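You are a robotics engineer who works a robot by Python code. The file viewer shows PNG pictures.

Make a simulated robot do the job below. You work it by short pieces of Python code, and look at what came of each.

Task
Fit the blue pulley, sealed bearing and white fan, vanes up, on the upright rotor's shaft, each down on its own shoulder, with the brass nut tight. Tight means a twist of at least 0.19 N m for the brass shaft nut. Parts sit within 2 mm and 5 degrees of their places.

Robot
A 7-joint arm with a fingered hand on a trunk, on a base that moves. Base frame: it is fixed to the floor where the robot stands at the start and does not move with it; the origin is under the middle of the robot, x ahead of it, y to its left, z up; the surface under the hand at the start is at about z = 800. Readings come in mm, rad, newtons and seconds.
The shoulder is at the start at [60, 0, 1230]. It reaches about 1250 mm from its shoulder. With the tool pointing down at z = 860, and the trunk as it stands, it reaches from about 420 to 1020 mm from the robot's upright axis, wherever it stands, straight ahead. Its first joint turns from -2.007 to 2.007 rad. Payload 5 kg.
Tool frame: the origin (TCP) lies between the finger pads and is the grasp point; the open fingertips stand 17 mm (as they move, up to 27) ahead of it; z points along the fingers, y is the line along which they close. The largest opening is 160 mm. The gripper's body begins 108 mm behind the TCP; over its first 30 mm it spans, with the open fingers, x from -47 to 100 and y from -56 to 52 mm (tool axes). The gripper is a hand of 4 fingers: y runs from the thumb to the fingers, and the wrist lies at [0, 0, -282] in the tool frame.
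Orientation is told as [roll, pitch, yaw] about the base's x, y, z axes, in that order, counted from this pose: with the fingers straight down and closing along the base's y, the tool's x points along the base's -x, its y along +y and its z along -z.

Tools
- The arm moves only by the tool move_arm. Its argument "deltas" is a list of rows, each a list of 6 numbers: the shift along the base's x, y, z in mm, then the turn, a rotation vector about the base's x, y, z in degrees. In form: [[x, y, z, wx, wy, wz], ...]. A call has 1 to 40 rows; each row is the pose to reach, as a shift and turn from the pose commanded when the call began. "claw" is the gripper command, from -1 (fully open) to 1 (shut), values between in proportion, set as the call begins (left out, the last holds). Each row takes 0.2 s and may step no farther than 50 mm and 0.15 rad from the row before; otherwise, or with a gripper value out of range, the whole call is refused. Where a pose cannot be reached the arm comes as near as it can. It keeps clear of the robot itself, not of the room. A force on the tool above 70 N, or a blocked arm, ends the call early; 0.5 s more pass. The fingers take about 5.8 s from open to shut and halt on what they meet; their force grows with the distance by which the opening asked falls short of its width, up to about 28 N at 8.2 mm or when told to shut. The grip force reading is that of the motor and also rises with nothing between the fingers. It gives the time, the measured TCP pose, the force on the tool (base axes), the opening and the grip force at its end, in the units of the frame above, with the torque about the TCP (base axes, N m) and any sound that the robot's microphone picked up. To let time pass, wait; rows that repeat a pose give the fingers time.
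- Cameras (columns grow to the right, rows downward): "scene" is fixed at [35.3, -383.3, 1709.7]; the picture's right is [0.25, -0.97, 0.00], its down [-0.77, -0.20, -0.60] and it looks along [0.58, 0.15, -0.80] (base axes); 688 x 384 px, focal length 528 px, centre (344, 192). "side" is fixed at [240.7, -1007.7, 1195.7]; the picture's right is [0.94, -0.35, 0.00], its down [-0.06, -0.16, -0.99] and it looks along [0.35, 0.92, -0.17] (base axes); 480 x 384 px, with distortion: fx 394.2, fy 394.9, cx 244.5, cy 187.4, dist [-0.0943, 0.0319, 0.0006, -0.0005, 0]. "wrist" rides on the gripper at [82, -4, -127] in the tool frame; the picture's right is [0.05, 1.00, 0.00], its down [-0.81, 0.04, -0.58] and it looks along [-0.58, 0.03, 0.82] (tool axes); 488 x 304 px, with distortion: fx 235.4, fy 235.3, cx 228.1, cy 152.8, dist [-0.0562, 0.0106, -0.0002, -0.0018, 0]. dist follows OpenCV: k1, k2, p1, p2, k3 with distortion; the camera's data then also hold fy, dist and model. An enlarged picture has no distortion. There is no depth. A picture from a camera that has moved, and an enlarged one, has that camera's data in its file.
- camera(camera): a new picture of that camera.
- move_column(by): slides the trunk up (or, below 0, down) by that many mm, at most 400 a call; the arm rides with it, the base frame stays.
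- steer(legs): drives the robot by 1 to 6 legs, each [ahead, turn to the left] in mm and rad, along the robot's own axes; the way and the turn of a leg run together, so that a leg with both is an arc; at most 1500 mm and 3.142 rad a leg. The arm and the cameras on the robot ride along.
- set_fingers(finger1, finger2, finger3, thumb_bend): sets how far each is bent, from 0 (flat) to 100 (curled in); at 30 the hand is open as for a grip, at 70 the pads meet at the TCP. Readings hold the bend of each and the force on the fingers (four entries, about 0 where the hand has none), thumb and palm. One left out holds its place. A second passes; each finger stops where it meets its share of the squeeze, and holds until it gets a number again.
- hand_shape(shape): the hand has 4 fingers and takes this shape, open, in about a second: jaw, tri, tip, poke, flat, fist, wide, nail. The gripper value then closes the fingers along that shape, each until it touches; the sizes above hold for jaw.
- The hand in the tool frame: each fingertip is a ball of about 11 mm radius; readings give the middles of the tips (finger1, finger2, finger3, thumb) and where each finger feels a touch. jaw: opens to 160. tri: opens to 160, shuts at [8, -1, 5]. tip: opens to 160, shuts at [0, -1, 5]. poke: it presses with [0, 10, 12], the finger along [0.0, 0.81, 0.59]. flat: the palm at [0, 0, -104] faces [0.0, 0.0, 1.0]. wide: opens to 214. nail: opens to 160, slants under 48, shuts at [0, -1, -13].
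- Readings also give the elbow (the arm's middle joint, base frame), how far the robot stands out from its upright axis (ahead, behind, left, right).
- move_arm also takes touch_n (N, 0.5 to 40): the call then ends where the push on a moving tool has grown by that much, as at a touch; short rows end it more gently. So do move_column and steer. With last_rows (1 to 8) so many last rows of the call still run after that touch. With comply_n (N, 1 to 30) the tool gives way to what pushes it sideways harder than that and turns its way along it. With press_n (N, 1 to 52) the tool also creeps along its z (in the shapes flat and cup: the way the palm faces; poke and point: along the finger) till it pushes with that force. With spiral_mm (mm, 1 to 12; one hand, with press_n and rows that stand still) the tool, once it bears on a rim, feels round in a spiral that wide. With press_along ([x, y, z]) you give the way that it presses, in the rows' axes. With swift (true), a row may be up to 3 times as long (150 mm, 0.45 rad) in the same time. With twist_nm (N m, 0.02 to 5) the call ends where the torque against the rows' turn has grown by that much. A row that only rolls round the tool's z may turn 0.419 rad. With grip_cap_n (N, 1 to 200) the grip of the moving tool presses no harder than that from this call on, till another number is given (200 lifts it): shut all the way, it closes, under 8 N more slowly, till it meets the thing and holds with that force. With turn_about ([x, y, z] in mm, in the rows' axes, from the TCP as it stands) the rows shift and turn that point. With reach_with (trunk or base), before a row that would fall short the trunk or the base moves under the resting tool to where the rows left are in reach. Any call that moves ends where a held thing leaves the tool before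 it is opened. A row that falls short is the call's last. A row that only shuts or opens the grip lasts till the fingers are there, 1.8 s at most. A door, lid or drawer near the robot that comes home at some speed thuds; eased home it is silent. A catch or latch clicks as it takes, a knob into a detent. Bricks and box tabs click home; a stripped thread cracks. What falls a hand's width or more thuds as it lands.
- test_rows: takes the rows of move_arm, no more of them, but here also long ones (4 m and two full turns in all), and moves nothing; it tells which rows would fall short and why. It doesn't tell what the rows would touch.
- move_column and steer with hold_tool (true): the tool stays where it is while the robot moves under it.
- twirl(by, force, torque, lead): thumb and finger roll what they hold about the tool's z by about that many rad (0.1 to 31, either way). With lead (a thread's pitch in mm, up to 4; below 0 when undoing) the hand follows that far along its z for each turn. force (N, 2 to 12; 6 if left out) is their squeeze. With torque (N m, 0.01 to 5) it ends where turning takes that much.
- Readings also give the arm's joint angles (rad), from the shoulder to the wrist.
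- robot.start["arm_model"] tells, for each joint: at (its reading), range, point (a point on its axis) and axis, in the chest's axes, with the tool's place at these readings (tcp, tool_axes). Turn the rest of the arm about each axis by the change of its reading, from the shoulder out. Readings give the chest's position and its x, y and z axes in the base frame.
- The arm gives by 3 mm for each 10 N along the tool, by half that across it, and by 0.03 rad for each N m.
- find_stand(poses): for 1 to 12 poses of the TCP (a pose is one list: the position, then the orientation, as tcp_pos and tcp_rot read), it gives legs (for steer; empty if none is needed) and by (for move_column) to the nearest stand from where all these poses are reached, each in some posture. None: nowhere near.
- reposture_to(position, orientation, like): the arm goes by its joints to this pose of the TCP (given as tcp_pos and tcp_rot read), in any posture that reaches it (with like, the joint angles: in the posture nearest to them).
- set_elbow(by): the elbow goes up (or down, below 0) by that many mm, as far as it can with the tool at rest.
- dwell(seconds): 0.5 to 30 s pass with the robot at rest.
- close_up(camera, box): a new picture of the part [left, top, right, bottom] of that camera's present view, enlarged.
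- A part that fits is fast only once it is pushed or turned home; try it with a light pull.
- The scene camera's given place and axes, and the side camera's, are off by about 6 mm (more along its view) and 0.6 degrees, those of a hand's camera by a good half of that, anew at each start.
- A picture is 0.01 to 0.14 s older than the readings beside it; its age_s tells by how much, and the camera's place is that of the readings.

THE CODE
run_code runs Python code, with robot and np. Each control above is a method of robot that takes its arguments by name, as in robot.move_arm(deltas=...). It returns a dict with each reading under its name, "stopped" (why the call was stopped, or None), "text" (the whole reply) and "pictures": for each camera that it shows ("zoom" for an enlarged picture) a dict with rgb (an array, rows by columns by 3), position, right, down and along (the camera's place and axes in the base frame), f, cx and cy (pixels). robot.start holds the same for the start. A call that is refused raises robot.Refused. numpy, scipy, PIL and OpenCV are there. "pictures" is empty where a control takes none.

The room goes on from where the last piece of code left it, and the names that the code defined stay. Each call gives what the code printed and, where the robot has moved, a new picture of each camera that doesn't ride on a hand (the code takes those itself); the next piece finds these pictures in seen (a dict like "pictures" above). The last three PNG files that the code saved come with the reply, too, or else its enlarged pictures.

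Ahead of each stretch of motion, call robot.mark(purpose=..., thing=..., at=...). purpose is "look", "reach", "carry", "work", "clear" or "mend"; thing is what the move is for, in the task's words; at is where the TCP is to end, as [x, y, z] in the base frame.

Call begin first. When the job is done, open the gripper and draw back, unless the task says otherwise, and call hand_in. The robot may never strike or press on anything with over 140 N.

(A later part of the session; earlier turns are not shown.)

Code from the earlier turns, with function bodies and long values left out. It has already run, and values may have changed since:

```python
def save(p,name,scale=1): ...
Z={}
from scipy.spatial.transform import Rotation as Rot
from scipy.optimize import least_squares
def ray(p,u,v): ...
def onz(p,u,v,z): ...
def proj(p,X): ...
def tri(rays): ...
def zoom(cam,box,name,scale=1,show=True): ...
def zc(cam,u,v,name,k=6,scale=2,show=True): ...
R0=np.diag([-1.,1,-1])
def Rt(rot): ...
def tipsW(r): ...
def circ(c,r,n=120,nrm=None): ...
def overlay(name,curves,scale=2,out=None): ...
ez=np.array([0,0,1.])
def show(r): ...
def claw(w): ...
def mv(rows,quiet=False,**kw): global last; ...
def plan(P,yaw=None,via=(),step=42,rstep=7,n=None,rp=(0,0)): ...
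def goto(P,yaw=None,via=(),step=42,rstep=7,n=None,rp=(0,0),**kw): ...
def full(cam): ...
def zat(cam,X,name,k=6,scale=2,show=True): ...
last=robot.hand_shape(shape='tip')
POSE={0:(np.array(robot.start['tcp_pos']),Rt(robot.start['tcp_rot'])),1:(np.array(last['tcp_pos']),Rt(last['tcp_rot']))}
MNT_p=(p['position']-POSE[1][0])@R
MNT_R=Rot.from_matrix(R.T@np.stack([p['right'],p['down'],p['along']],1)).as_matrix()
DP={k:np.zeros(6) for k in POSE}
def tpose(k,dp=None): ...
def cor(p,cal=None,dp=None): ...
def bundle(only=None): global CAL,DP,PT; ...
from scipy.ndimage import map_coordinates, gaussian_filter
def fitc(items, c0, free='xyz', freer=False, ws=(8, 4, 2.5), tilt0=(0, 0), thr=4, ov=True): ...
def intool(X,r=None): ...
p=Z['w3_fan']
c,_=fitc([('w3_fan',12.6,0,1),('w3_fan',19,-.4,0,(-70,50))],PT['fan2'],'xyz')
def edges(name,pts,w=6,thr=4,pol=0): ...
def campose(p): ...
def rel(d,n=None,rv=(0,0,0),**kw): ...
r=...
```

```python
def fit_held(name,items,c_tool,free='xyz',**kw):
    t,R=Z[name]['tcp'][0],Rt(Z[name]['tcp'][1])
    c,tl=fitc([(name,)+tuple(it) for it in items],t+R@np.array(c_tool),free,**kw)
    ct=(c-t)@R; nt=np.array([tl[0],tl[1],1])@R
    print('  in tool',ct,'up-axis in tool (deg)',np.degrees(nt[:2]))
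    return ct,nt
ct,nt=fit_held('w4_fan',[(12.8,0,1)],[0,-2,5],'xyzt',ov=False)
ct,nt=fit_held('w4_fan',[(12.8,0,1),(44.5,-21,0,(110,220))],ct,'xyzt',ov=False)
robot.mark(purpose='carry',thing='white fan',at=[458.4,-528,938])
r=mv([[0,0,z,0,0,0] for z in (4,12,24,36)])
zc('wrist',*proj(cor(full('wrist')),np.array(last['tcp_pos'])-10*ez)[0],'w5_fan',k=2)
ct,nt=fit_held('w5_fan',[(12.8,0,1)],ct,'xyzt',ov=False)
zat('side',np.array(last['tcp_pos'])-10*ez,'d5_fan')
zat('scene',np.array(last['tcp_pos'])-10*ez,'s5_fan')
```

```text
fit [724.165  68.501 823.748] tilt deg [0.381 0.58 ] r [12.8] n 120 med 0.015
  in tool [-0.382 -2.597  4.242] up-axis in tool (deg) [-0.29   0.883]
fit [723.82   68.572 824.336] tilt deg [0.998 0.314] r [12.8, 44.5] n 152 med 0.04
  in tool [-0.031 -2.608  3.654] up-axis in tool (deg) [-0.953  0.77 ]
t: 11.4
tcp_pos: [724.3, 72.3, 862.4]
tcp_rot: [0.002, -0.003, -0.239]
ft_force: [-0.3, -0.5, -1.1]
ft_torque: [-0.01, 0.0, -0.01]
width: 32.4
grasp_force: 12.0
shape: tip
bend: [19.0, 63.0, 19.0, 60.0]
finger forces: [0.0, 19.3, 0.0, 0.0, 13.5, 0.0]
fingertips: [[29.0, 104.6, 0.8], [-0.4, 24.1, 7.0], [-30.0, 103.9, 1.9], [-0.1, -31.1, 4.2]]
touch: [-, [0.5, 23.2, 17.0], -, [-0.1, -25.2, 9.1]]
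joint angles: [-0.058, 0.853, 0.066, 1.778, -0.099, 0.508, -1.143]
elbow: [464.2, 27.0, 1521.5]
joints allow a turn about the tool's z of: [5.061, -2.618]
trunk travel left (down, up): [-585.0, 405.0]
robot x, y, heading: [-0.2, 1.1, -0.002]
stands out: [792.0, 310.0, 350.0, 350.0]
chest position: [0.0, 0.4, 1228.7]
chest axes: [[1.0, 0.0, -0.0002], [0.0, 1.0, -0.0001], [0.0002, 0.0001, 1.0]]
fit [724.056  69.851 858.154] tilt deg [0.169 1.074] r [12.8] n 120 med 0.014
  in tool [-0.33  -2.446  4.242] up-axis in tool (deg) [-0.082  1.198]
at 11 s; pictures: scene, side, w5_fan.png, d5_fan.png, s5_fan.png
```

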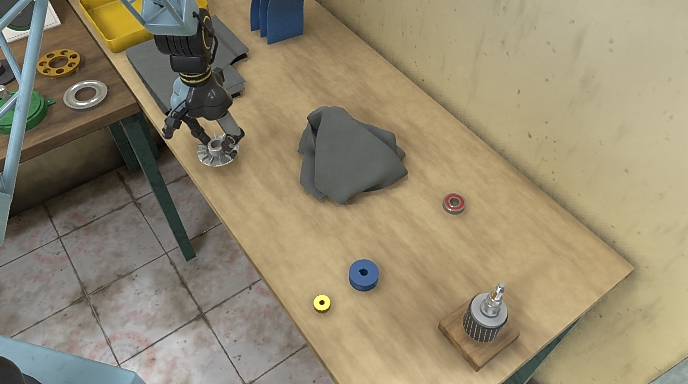

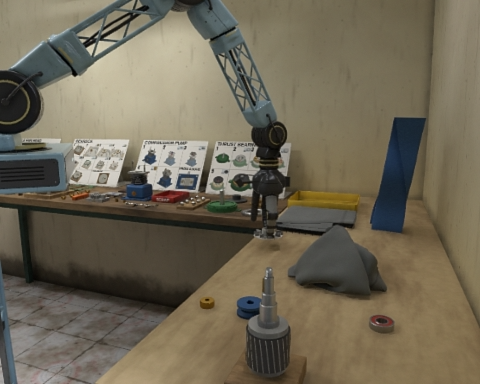

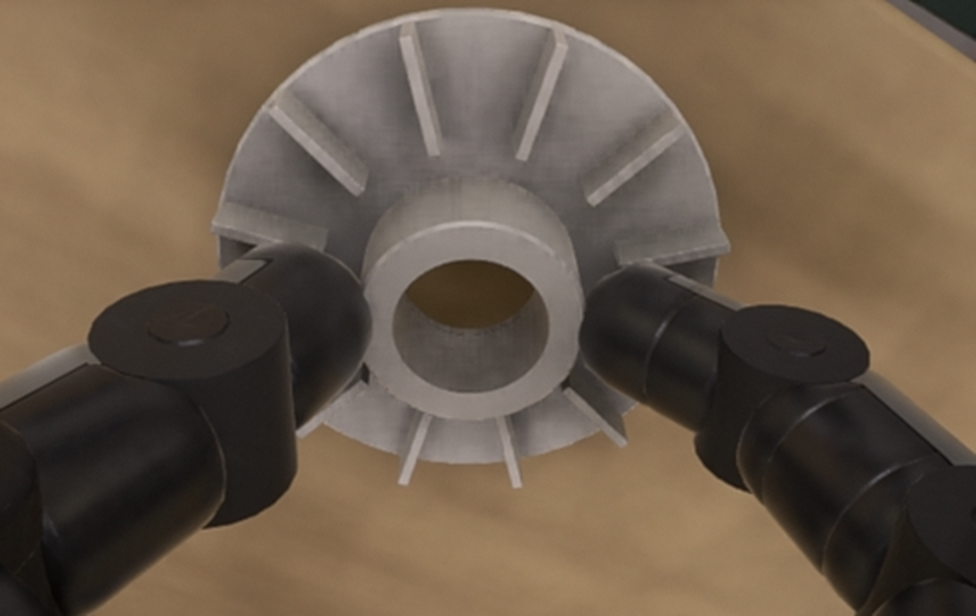

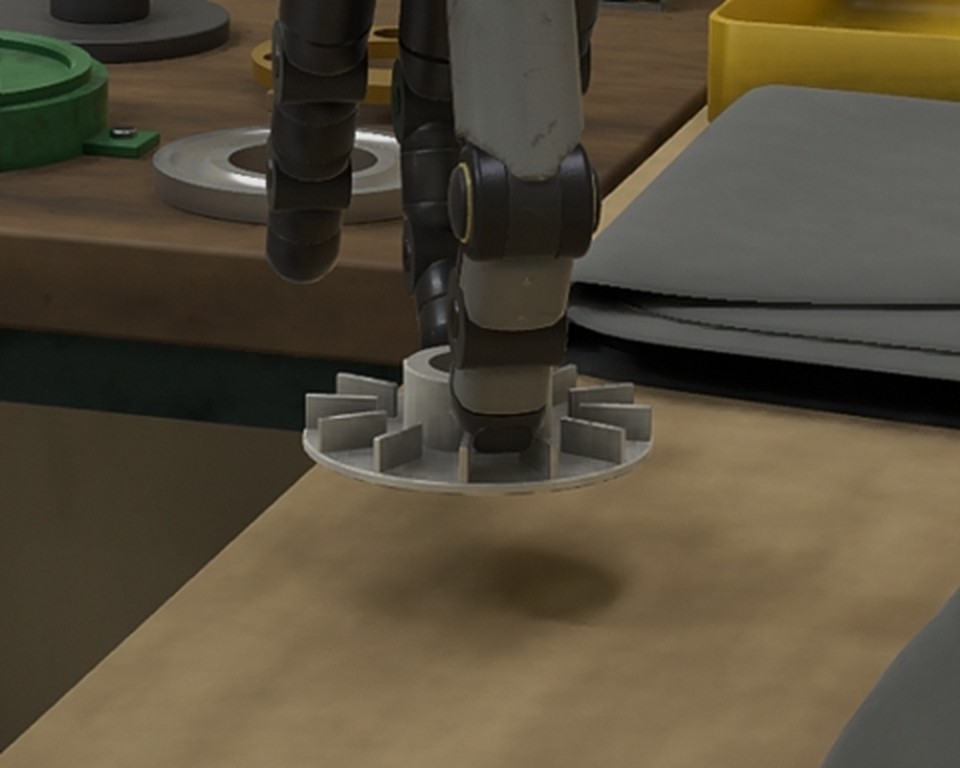

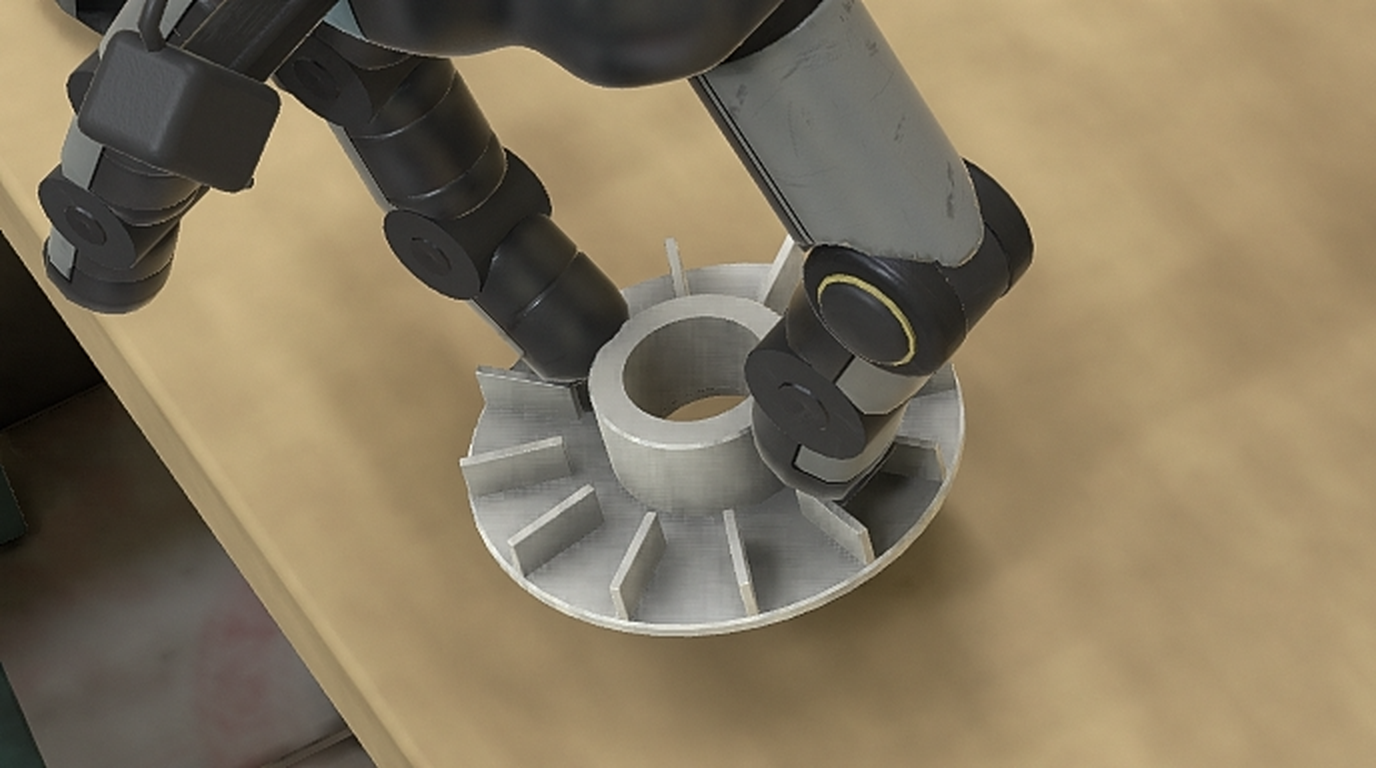

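```python
S=PT['tip'].copy()
def tcp_for(X,c_tool,yaw): return np.array(X)-Rt([0,0,np.radians(yaw)])@np.array(c_tool)
P=tcp_for(S+(22+10)*ez,ct,-60); print(P)
rows=plan(P,-60,via=[[715,50,1020],[478,-480,1085]],step=45)
print(len(rows)); print(robot.test_rows(deltas=[[float(x) for x in q] for q in rows])['text'])
r=mv(rows)
C=np.array(last['tcp_pos'])
zat('wrist',C-25*ez,'w6',k=2)
zat('side',C-25*ez,'d6',k=5)
zat('scene',C-20*ez,'s6',k=5)
```

```text
[ 460.342 -526.413 1024.604]
19
every row is in reach
fingertips at the last pose, as now bent (base frame): [[535.0, -449.0, 1024.0], [482.0, -514.0, 1018.0], [565.0, -501.0, 1024.0], [433.0, -542.0, 1021.0]]
t: 15.7
tcp_pos: [460.0, -528.3, 1024.8]
tcp_rot: [-0.003, 0.001, -1.042]
ft_force: [-0.2, 0.4, -0.7]
ft_torque: [-0.03, -0.01, 0.01]
width: 32.2
grasp_force: 12.6
shape: tip
bend: [27.0, 62.0, 27.0, 60.0]
finger forces: [0.0, 24.3, 0.0, 0.0, 14.4, 0.0]
fingertips: [[30.1, 94.3, 3.9], [-0.4, 24.1, 7.0], [-30.0, 94.2, 3.5], [-0.1, -31.1, 4.2]]
touch: [-, [0.6, 22.3, 17.8], -, [-0.4, -27.3, 11.2]]
joint angles: [0.794, 0.609, -0.168, 1.794, 0.138, 0.749, -1.562]
elbow: [280.8, -235.7, 1615.5]
joints allow a turn about the tool's z of: [5.236, -2.443]
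trunk travel left (down, up): [-585.0, 405.0]
robot x, y, heading: [-0.2, 1.1, -0.002]
stands out: [572.0, 310.0, 350.0, 596.0]
chest position: [-0.6, 0.4, 1228.8]
chest axes: [[1.0, 0.0, 0.0002], [0.0, 1.0, -0.0001], [-0.0002, 0.0001, 1.0]]
at 16 s; pictures: scene, side, w6.png, d6.png, s6.png
```

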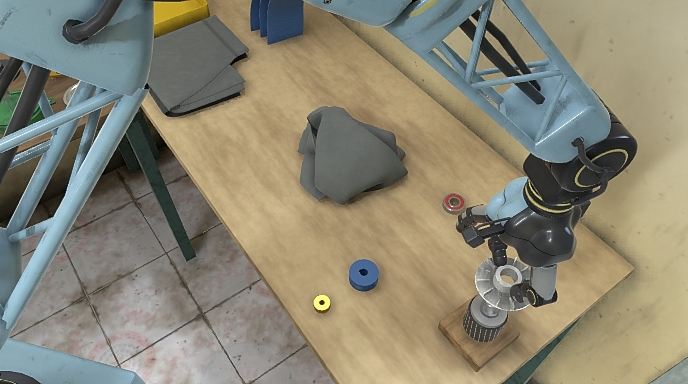

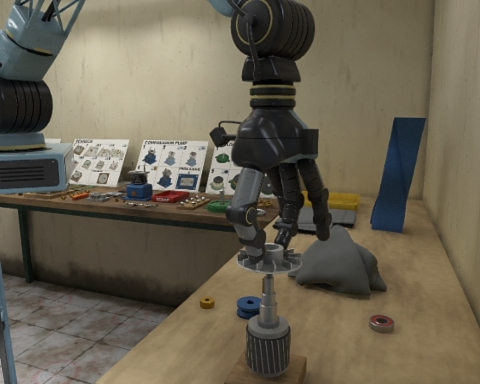

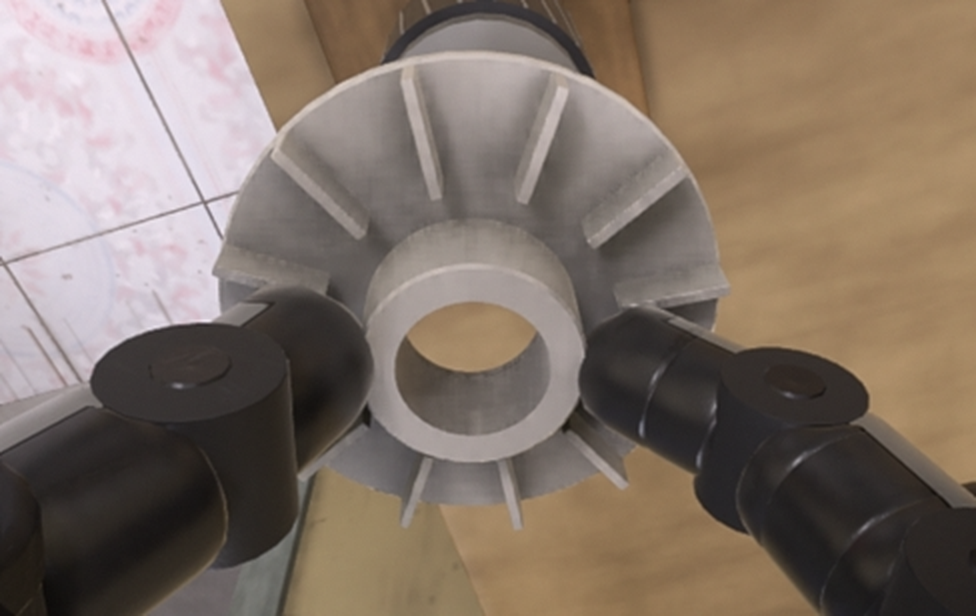

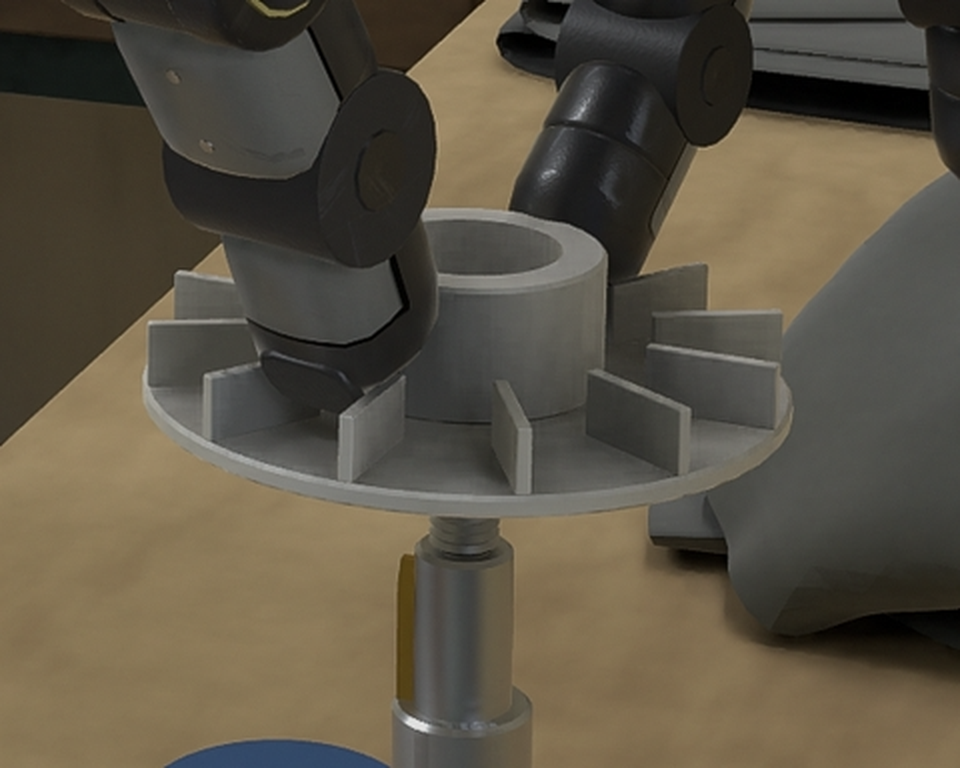

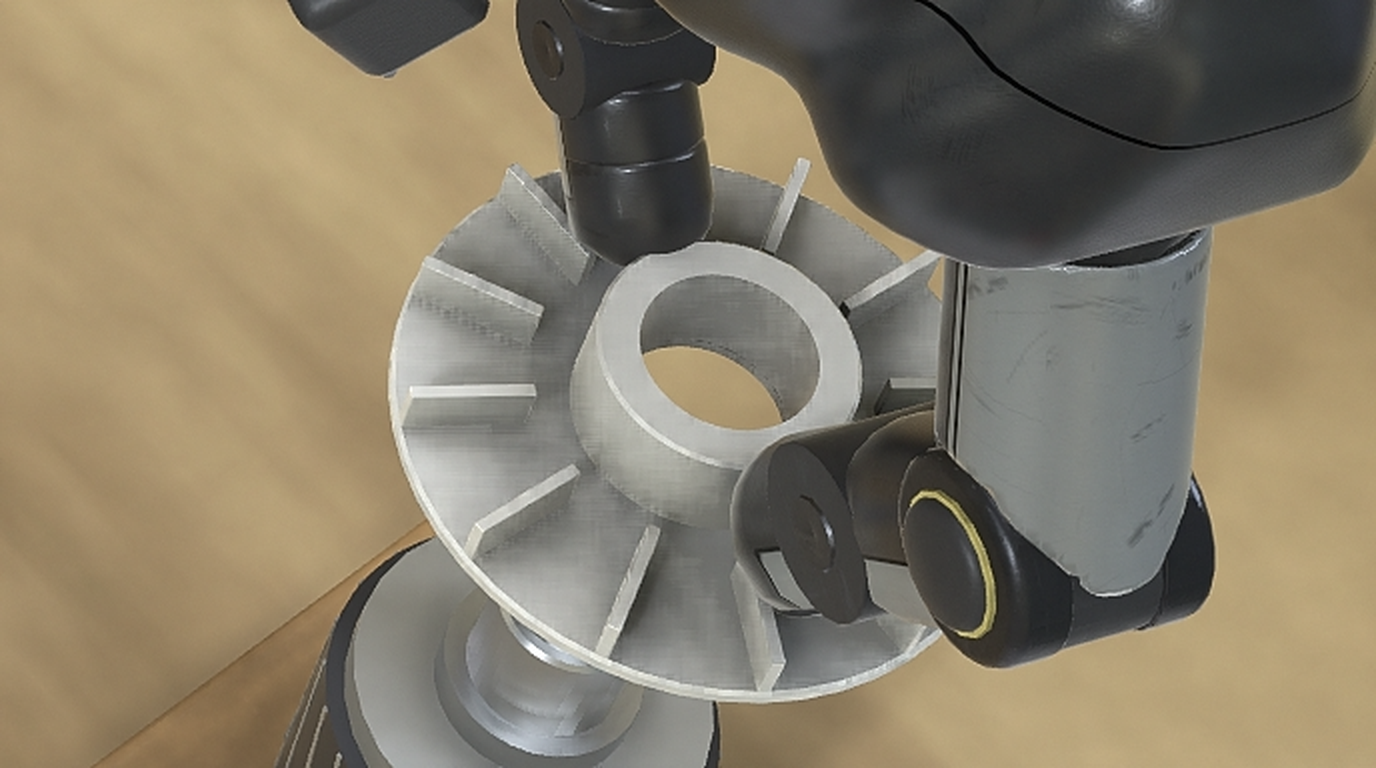

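```python
ct,nt=fit_held('w6',[(12.8,0,1)],ct,'xyzt',ov=False)
# reference dims from when it lay flat
c,tl=fitc([('s_fan',12.8,0,1),('d_fan',12.8,0,1),('s_fan',44.5,-20,0),('d_fan',44.5,-20,0,(165,325))],PT['fan'],'xyzt',True,ws=(2,2,1.5),ov=False)
c0=np.array(last['tcp_pos'])+Rt(last['tcp_rot'])@ct
c,tl=fitc([('s6',12.8,0,1),('d6',12.8,0,1,(250,440))],c0,'xyzt',ov=False)
c,tl=fitc([('s6',12.8,0,1),('d6',12.8,0,1,(250,440)),('s6',44.5,-22,0,(85,190)),('d6',44.5,-22,0,(165,325))],c,'xyzt',True,tilt0=tl,ws=(5,3,2))
print(c-S)
# shaft axis
s1,_=fitc([('s_shaft',4,0,0),('d_shaft',4,0,0)],S,'xyz',True,ws=(3,2,2),ov=False)
s2,_=fitc([('s_shaft',16,0,0,(90,240)),('d_shaft',16,0,0,(160,330))],PT['collar'],'xyz',True,ws=(3,2,2),ov=False,thr=2)
```

```text
fit [ 458.4   -529.742 1020.163] tilt deg [1.014 1.149] r [12.8] n 120 med 0.02
  in tool [-0.442 -2.095  4.643] up-axis in tool (deg) [0.538 1.283]
fit [699.263  -0.079 822.221] tilt deg [0.086 0.226] r [12.81, 44.89] n 409 med 0.048
fit [ 457.453 -530.679 1020.379] tilt deg [0.724 0.749] r [12.8] n 183 med 0.051
fit [ 457.42  -530.652 1020.443] tilt deg [1.369 0.802] r [12.9, 44.93] n 272 med 0.033
[-0.969 -2.731 32.081]
fit [ 458.308 -527.992  988.599] tilt deg [0. 0.] r [3.98] n 225 med 0.04
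fit [ 458.127 -528.039  912.138] tilt deg [0. 0.] r [16.19] n 103 med 0.05
at 16 s; pictures: d6_o.png, s6_o.png
```

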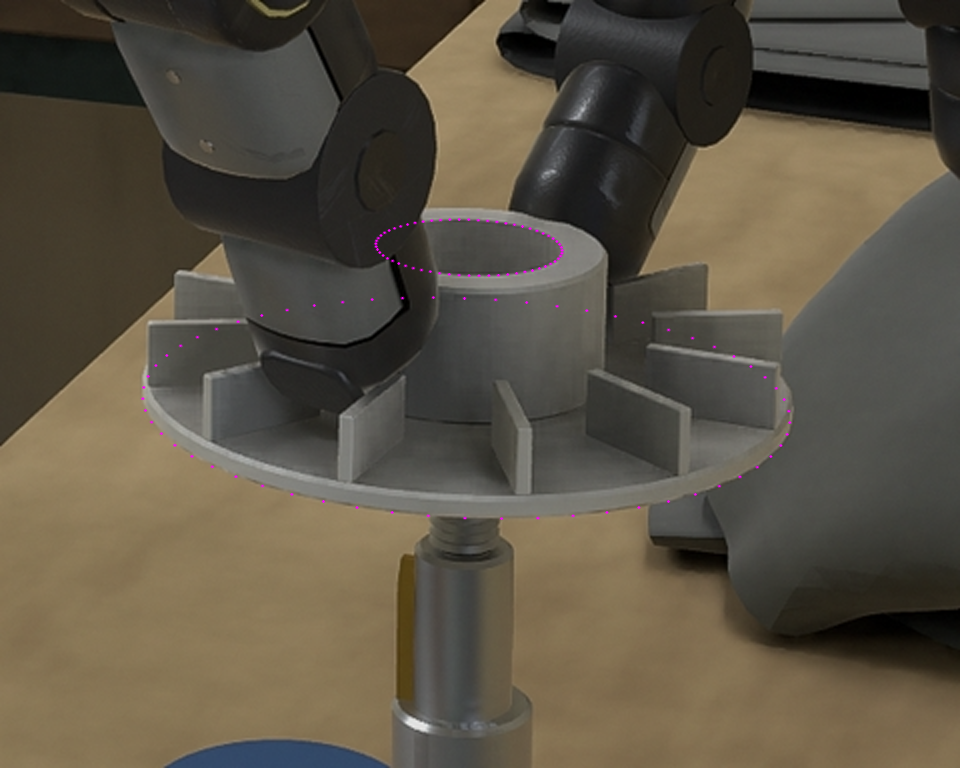

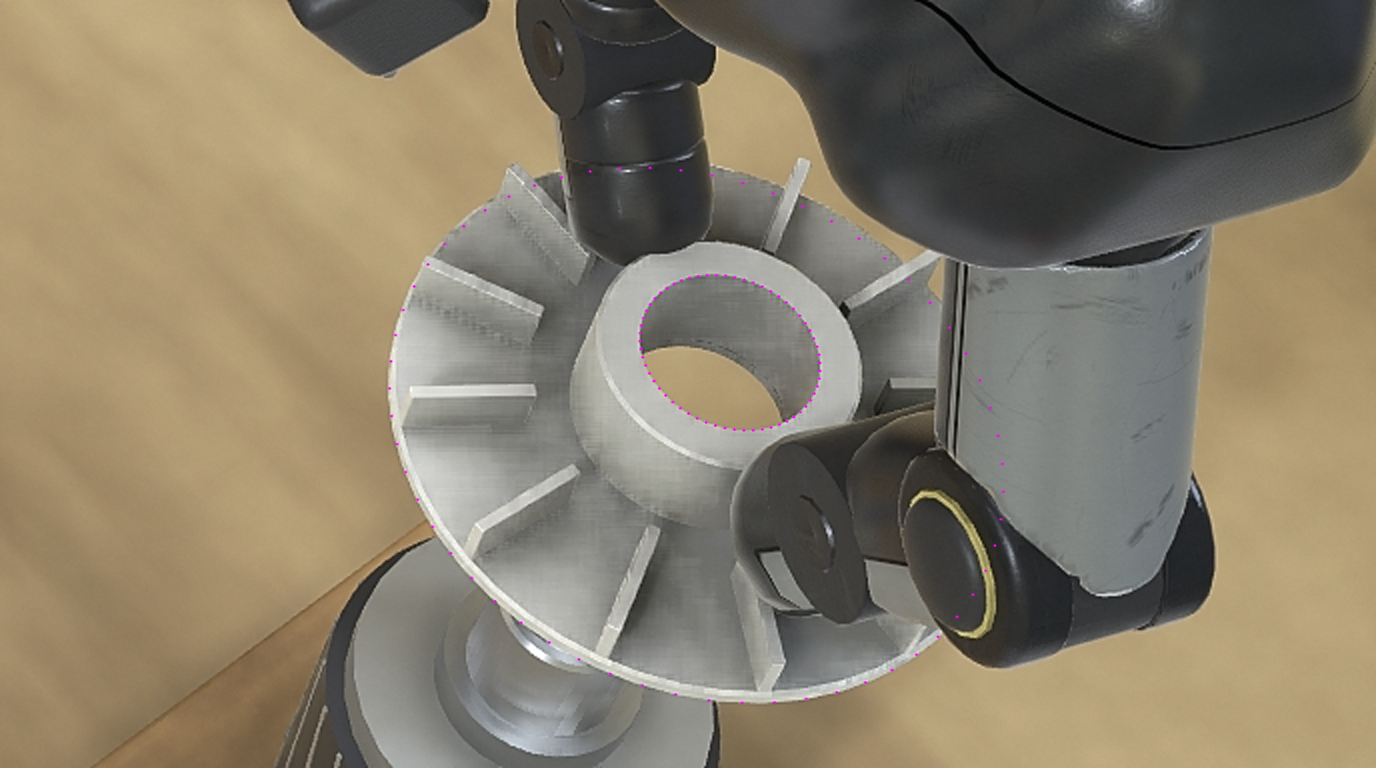

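```python
AX=np.array([458.2,-528.0])
r=mv([[.7,2.5,-8,.8,-1.1,0],[.7,2.6,-25,.8,-1.1,0],[.7,2.6,-42,.8,-1.1,0],[.7,2.6,-54,.8,-1.1,0],[.7,2.6,-59.5,.8,-1.1,0]],quiet=True); show(r)
C=np.array(last['tcp_pos'])
zat('wrist',C-10*ez,'w7',k=2)
zat('side',C-15*ez,'d7',k=5)
zat('scene',C-15*ez,'s7',k=5)
c,tl=fitc([('s7',12.85,0,1,(60,260)),('d7',12.85,0,1,(250,370)),('s7',44.93,-22,0,(85,190)),('d7',44.93,-22,0,(165,325))],[458.2,-528,961],'xyzt',ws=(8,4,2))
print(c[:2]-AX)
```

```text
{'t': 17.1, 'stopped': None, 'tcp_pos': [460.6, -525.0, 965.6], 'tcp_rot': [0.023, 0.007, -1.042], 'ft_force': [-0.2, -0.3, -0.6], 'ft_torque': [0.01, 0.0, 0.0], 'width': 32.2, 'grasp_force': 12.4, 'fingertips': [[30.1, 94.3, 3.9], [-0.4, 24.1, 7.0], [-30.0, 94.2, 3.5], [-0.1, -31.1, 4.2]], 'finger forces': [0.0, 24.5, 0.0, 0.0, 14.2, 0.0]}
fit [ 458.739 -527.579  960.115] tilt deg [0.763 0.374] r [12.85, 44.93] n 196 med 0.048
[0.539 0.421]
at 17 s; pictures: scene, side, s7.png, d7_o.png, s7_o.png
```

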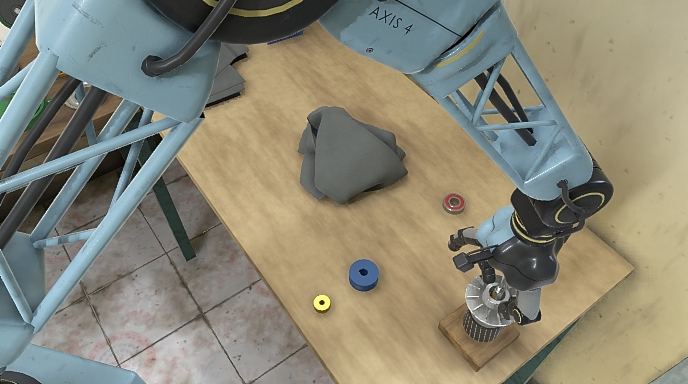

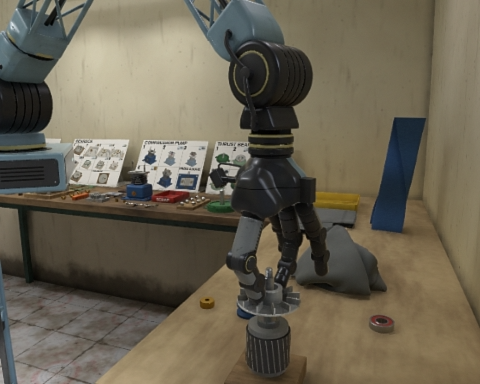

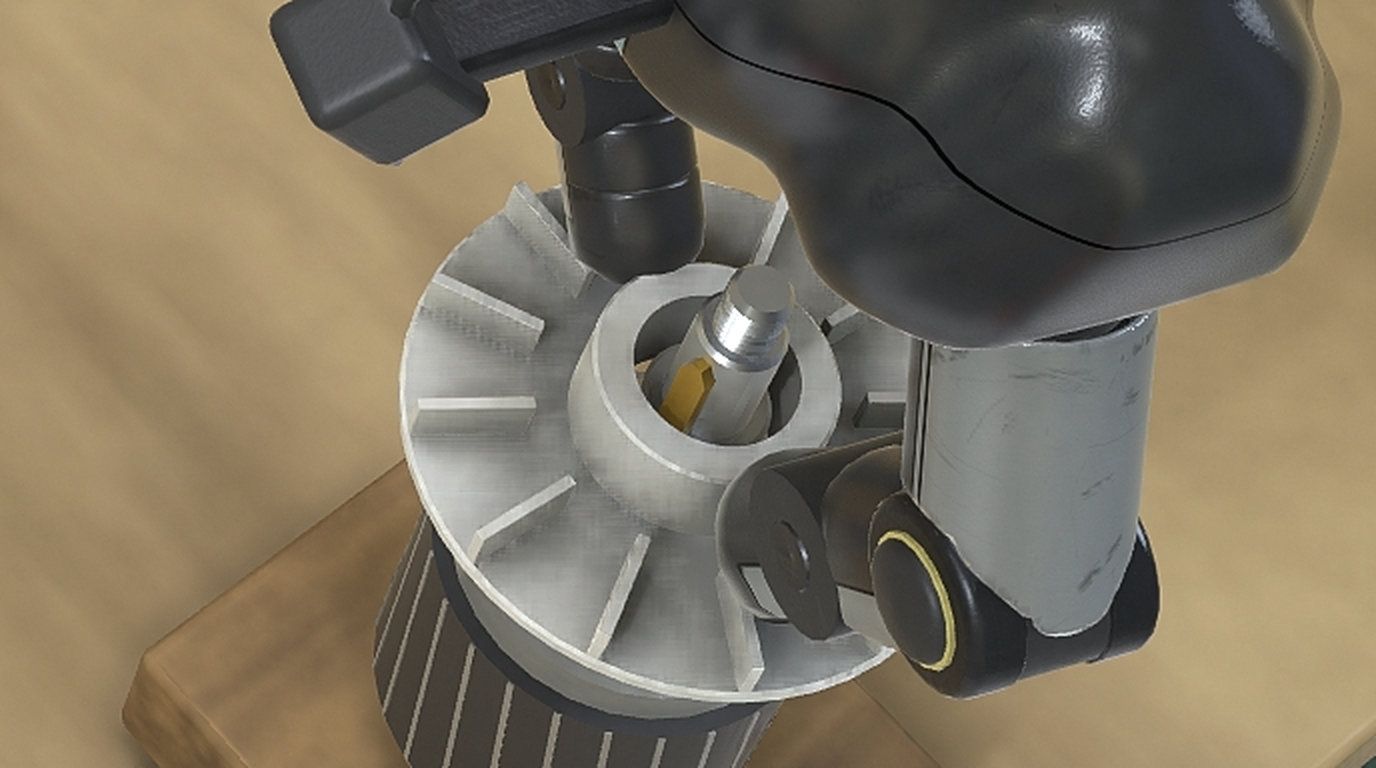

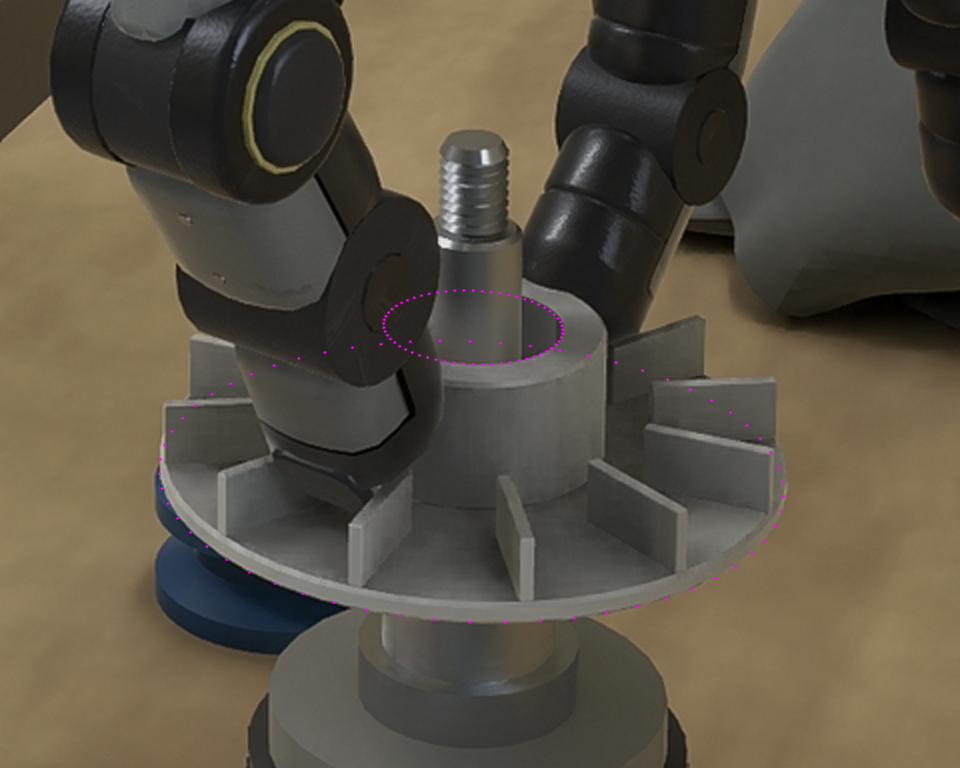

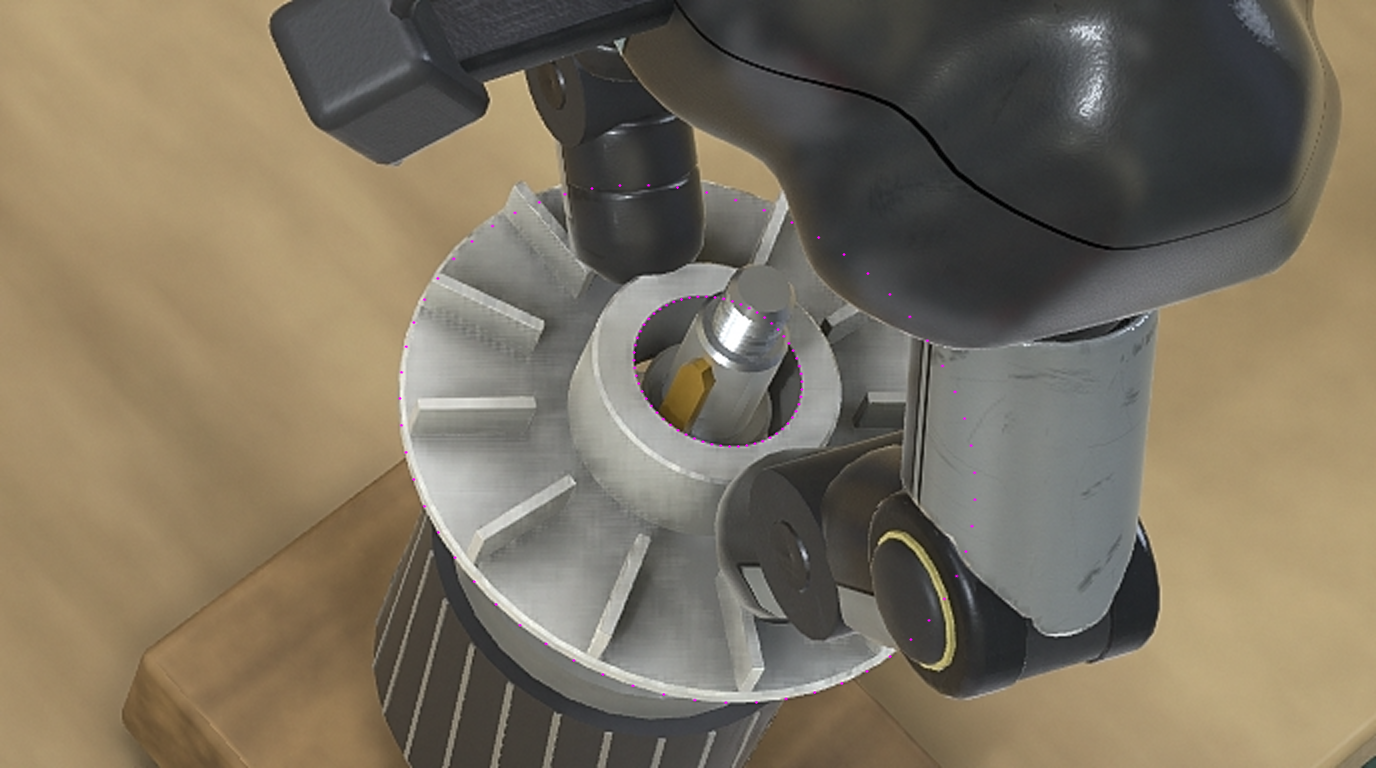

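```python
r=mv([[-.4,-.35,-z,.2,-.5,0] for z in (2,4,6,9,13,17,21,24,26,27.5,29)],touch_n=6)
C=np.array(last['tcp_pos'])
zat('wrist',C+10*ez,'w8',k=2)
zat('side',C-5*ez,'d8',k=5,show=False)
zat('scene',C-5*ez,'s8',k=5,show=False)
c,tl=fitc([('s8',44.93,-22,0,(85,190)),('d8',44.93,-22,0,(165,325))],[458.2,-528,C[2]-5],'xyzt',ws=(8,4,2))
print(c[:2]-AX)
```

```text
t: 20.0
tcp_pos: [460.1, -525.6, 939.2]
tcp_rot: [0.03, 0.003, -1.042]
ft_force: [0.1, -0.3, 0.3]
ft_torque: [-0.03, 0.03, 0.0]
width: 32.2
grasp_force: 11.9
shape: tip
bend: [27.0, 63.0, 27.0, 60.0]
finger forces: [0.1, 25.2, 0.0, 0.1, 18.6, 0.0]
fingertips: [[30.1, 94.3, 3.9], [-0.4, 24.1, 7.0], [-30.0, 94.2, 3.5], [-0.1, -31.1, 4.2]]
touch: [-, [-0.3, 22.8, 18.2], -, [-0.3, -27.7, 12.5]]
joint angles: [0.848, 0.728, -0.112, 1.813, 0.182, 0.613, -1.609]
elbow: [298.9, -274.7, 1573.6]
joints allow a turn about the tool's z of: [5.411, -2.443]
trunk travel left (down, up): [-585.0, 405.0]
robot x, y, heading: [-0.2, 1.1, -0.002]
stands out: [573.0, 310.0, 350.0, 599.0]
chest position: [-0.2, 0.1, 1228.7]
chest axes: [[1.0, 0.0, 0.0], [0.0, 1.0, 0.0001], [0.0, -0.0001, 1.0]]
stopped in row 11: the force on the tool changed by as much as was asked; the commanded pose now lies on the row's line, as far along as the tool got
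fit [ 457.962 -527.489  934.136] tilt deg [ 0.255 -0.057] r [44.93] n 89 med 0.06
[-0.238  0.511]
at 20 s; pictures: scene, side, w8.png, s8_o.png, d8_o.png
```

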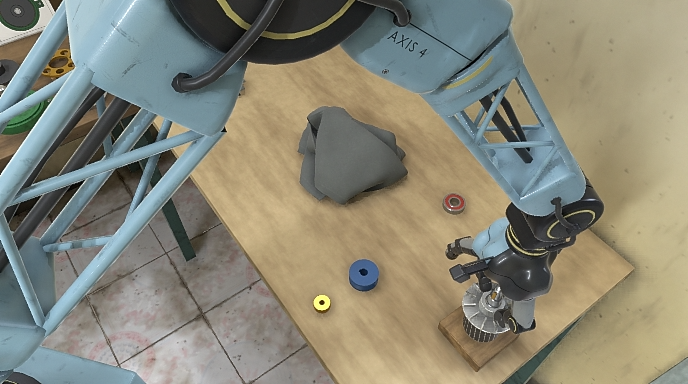

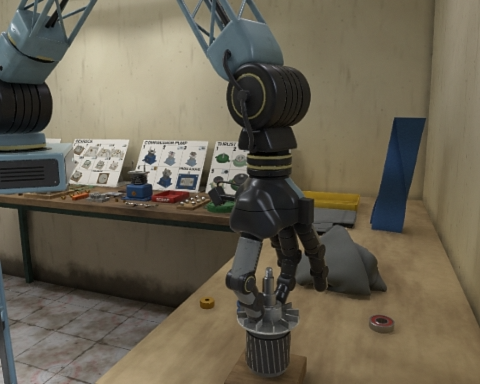

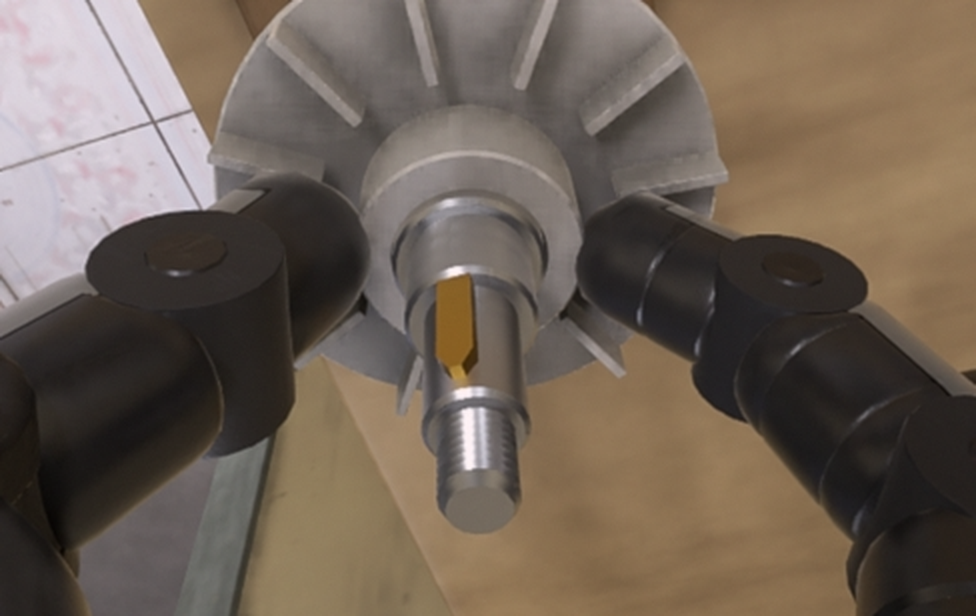

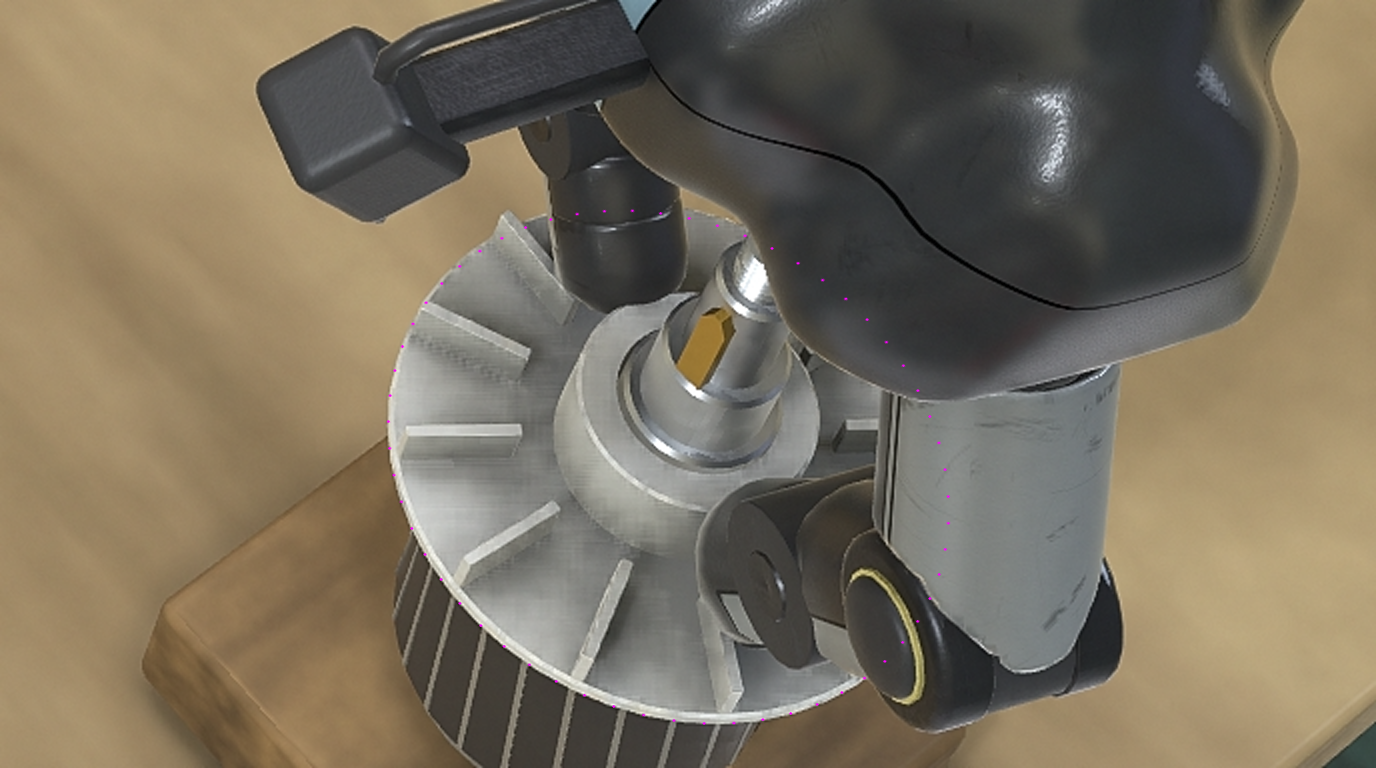

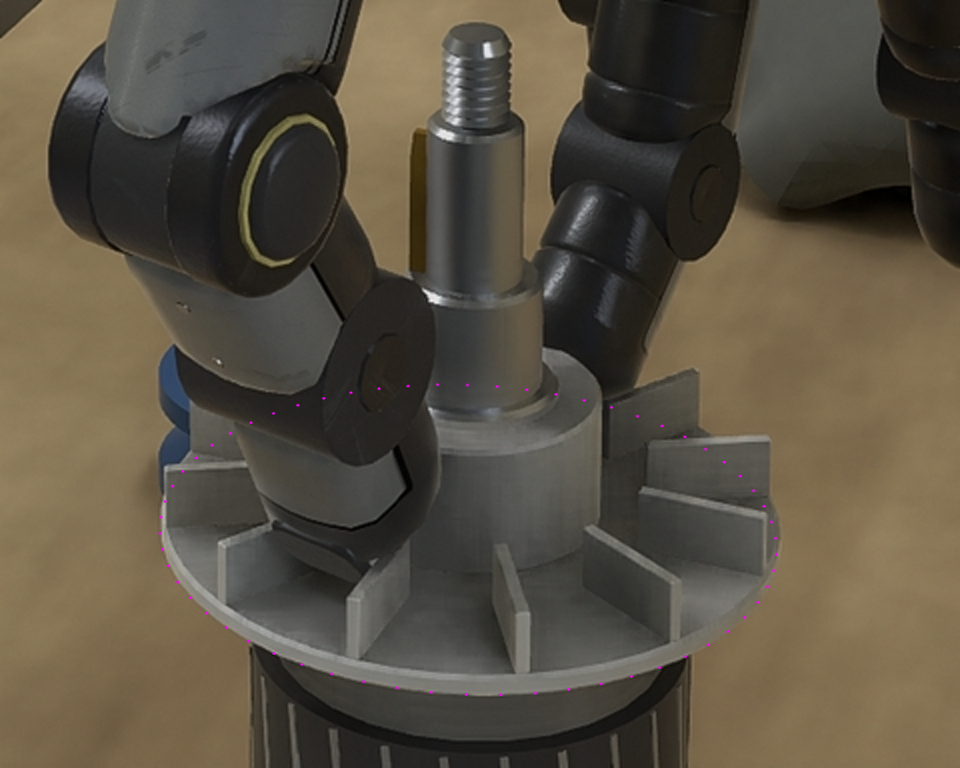

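```python
zat('wrist',[454,-522,967],'w8_key',k=4.5)
zat('wrist',[458.2,-528,988.5],'w8_tip',k=6,show=False)
POSE[2]=(np.array(last['tcp_pos']),Rt(last['tcp_rot'])); DP[2]=np.zeros(6)
for n in ['w8','w8_key','w8_tip']: Z[n]['pose']=2
ps=cor(full('scene'))
A,B=onz(ps,634,269,800),onz(ps,400,75,800); dv=(B-A)/np.linalg.norm(B-A)
print('wall',A,B,np.degrees(np.arctan2(dv[1],dv[0])),np.cross(dv,PT['bear']-A)[2],'cloth',onz(ps,408,175,800),onz(ps,405,150,800))
zat('scene',PT['bear'],'s_bear2',show=False)
b,_=fitc([('s_bear2',10.3,0,1),('d_bear',10.3,0,1)],PT['bear'],'xyz',True,ws=(4,2,2),ov=False)
robot.mark(purpose='clear',thing='white fan',at=[460,-525.6,1020])
r=mv([[0,0,z,0,0,0] for z in (0,0,0.5,4,16,38,62,80)],claw=claw(62),quiet=True); show(r)
robot.mark(purpose='reach',thing='sealed bearing',at=[731.6,-452.8,818])
r=goto([b[0]+.8,b[1]+.5,842],-60,via=[[560,-500,1040],[728,-454,960]],quiet=True); show(r)
zat('wrist',b,'w9',k=2.2)
zat('scene',b,'s9',show=False)
zat('side',b+10*ez,'d9',k=5)
```

```text
wall [ 667.108 -812.888  800.   ] [1115.122 -266.328  800.   ] 50.65858056464058 178.43056883991548 cloth [ 790.054 -344.883  800.   ] [ 861.405 -325.273  800.   ]
fit [ 731.411 -452.941  813.731] tilt deg [0. 0.] r [10.24] n 240 med 0.038
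{'t': 23.1, 'stopped': None, 'tcp_pos': [461.2, -524.8, 1018.0], 'tcp_rot': [0.031, 0.001, -1.041], 'ft_force': [-1.1, 0.0, -0.9], 'ft_torque': [0.0, -0.01, 0.02], 'width': 63.0, 'grasp_force': 0.0, 'fingertips': [[29.7, 124.9, -14.6], [-0.3, 40.6, 6.0], [-30.2, 125.6, -15.0], [0.4, -43.6, 3.5]], 'finger forces': [0.0, 0.0, 0.0, 0.0, 0.1, 0.0]}
{'t': 25.9, 'stopped': None, 'tcp_pos': [731.2, -452.8, 841.3], 'tcp_rot': [0.001, 0.002, -1.048], 'ft_force': [0.2, 0.5, -0.5], 'ft_torque': [-0.02, 0.04, 0.01], 'width': 63.0, 'grasp_force': 0.0, 'fingertips': [[29.7, 124.9, -14.6], [-0.3, 40.6, 6.0], [-30.2, 125.6, -15.0], [0.4, -43.6, 3.5]], 'finger forces': [0.1, 0.0, 0.0, 0.1, 0.1, 0.0]}
at 26 s; pictures: scene, side, w8_key.png, w9.png, d9.png
```

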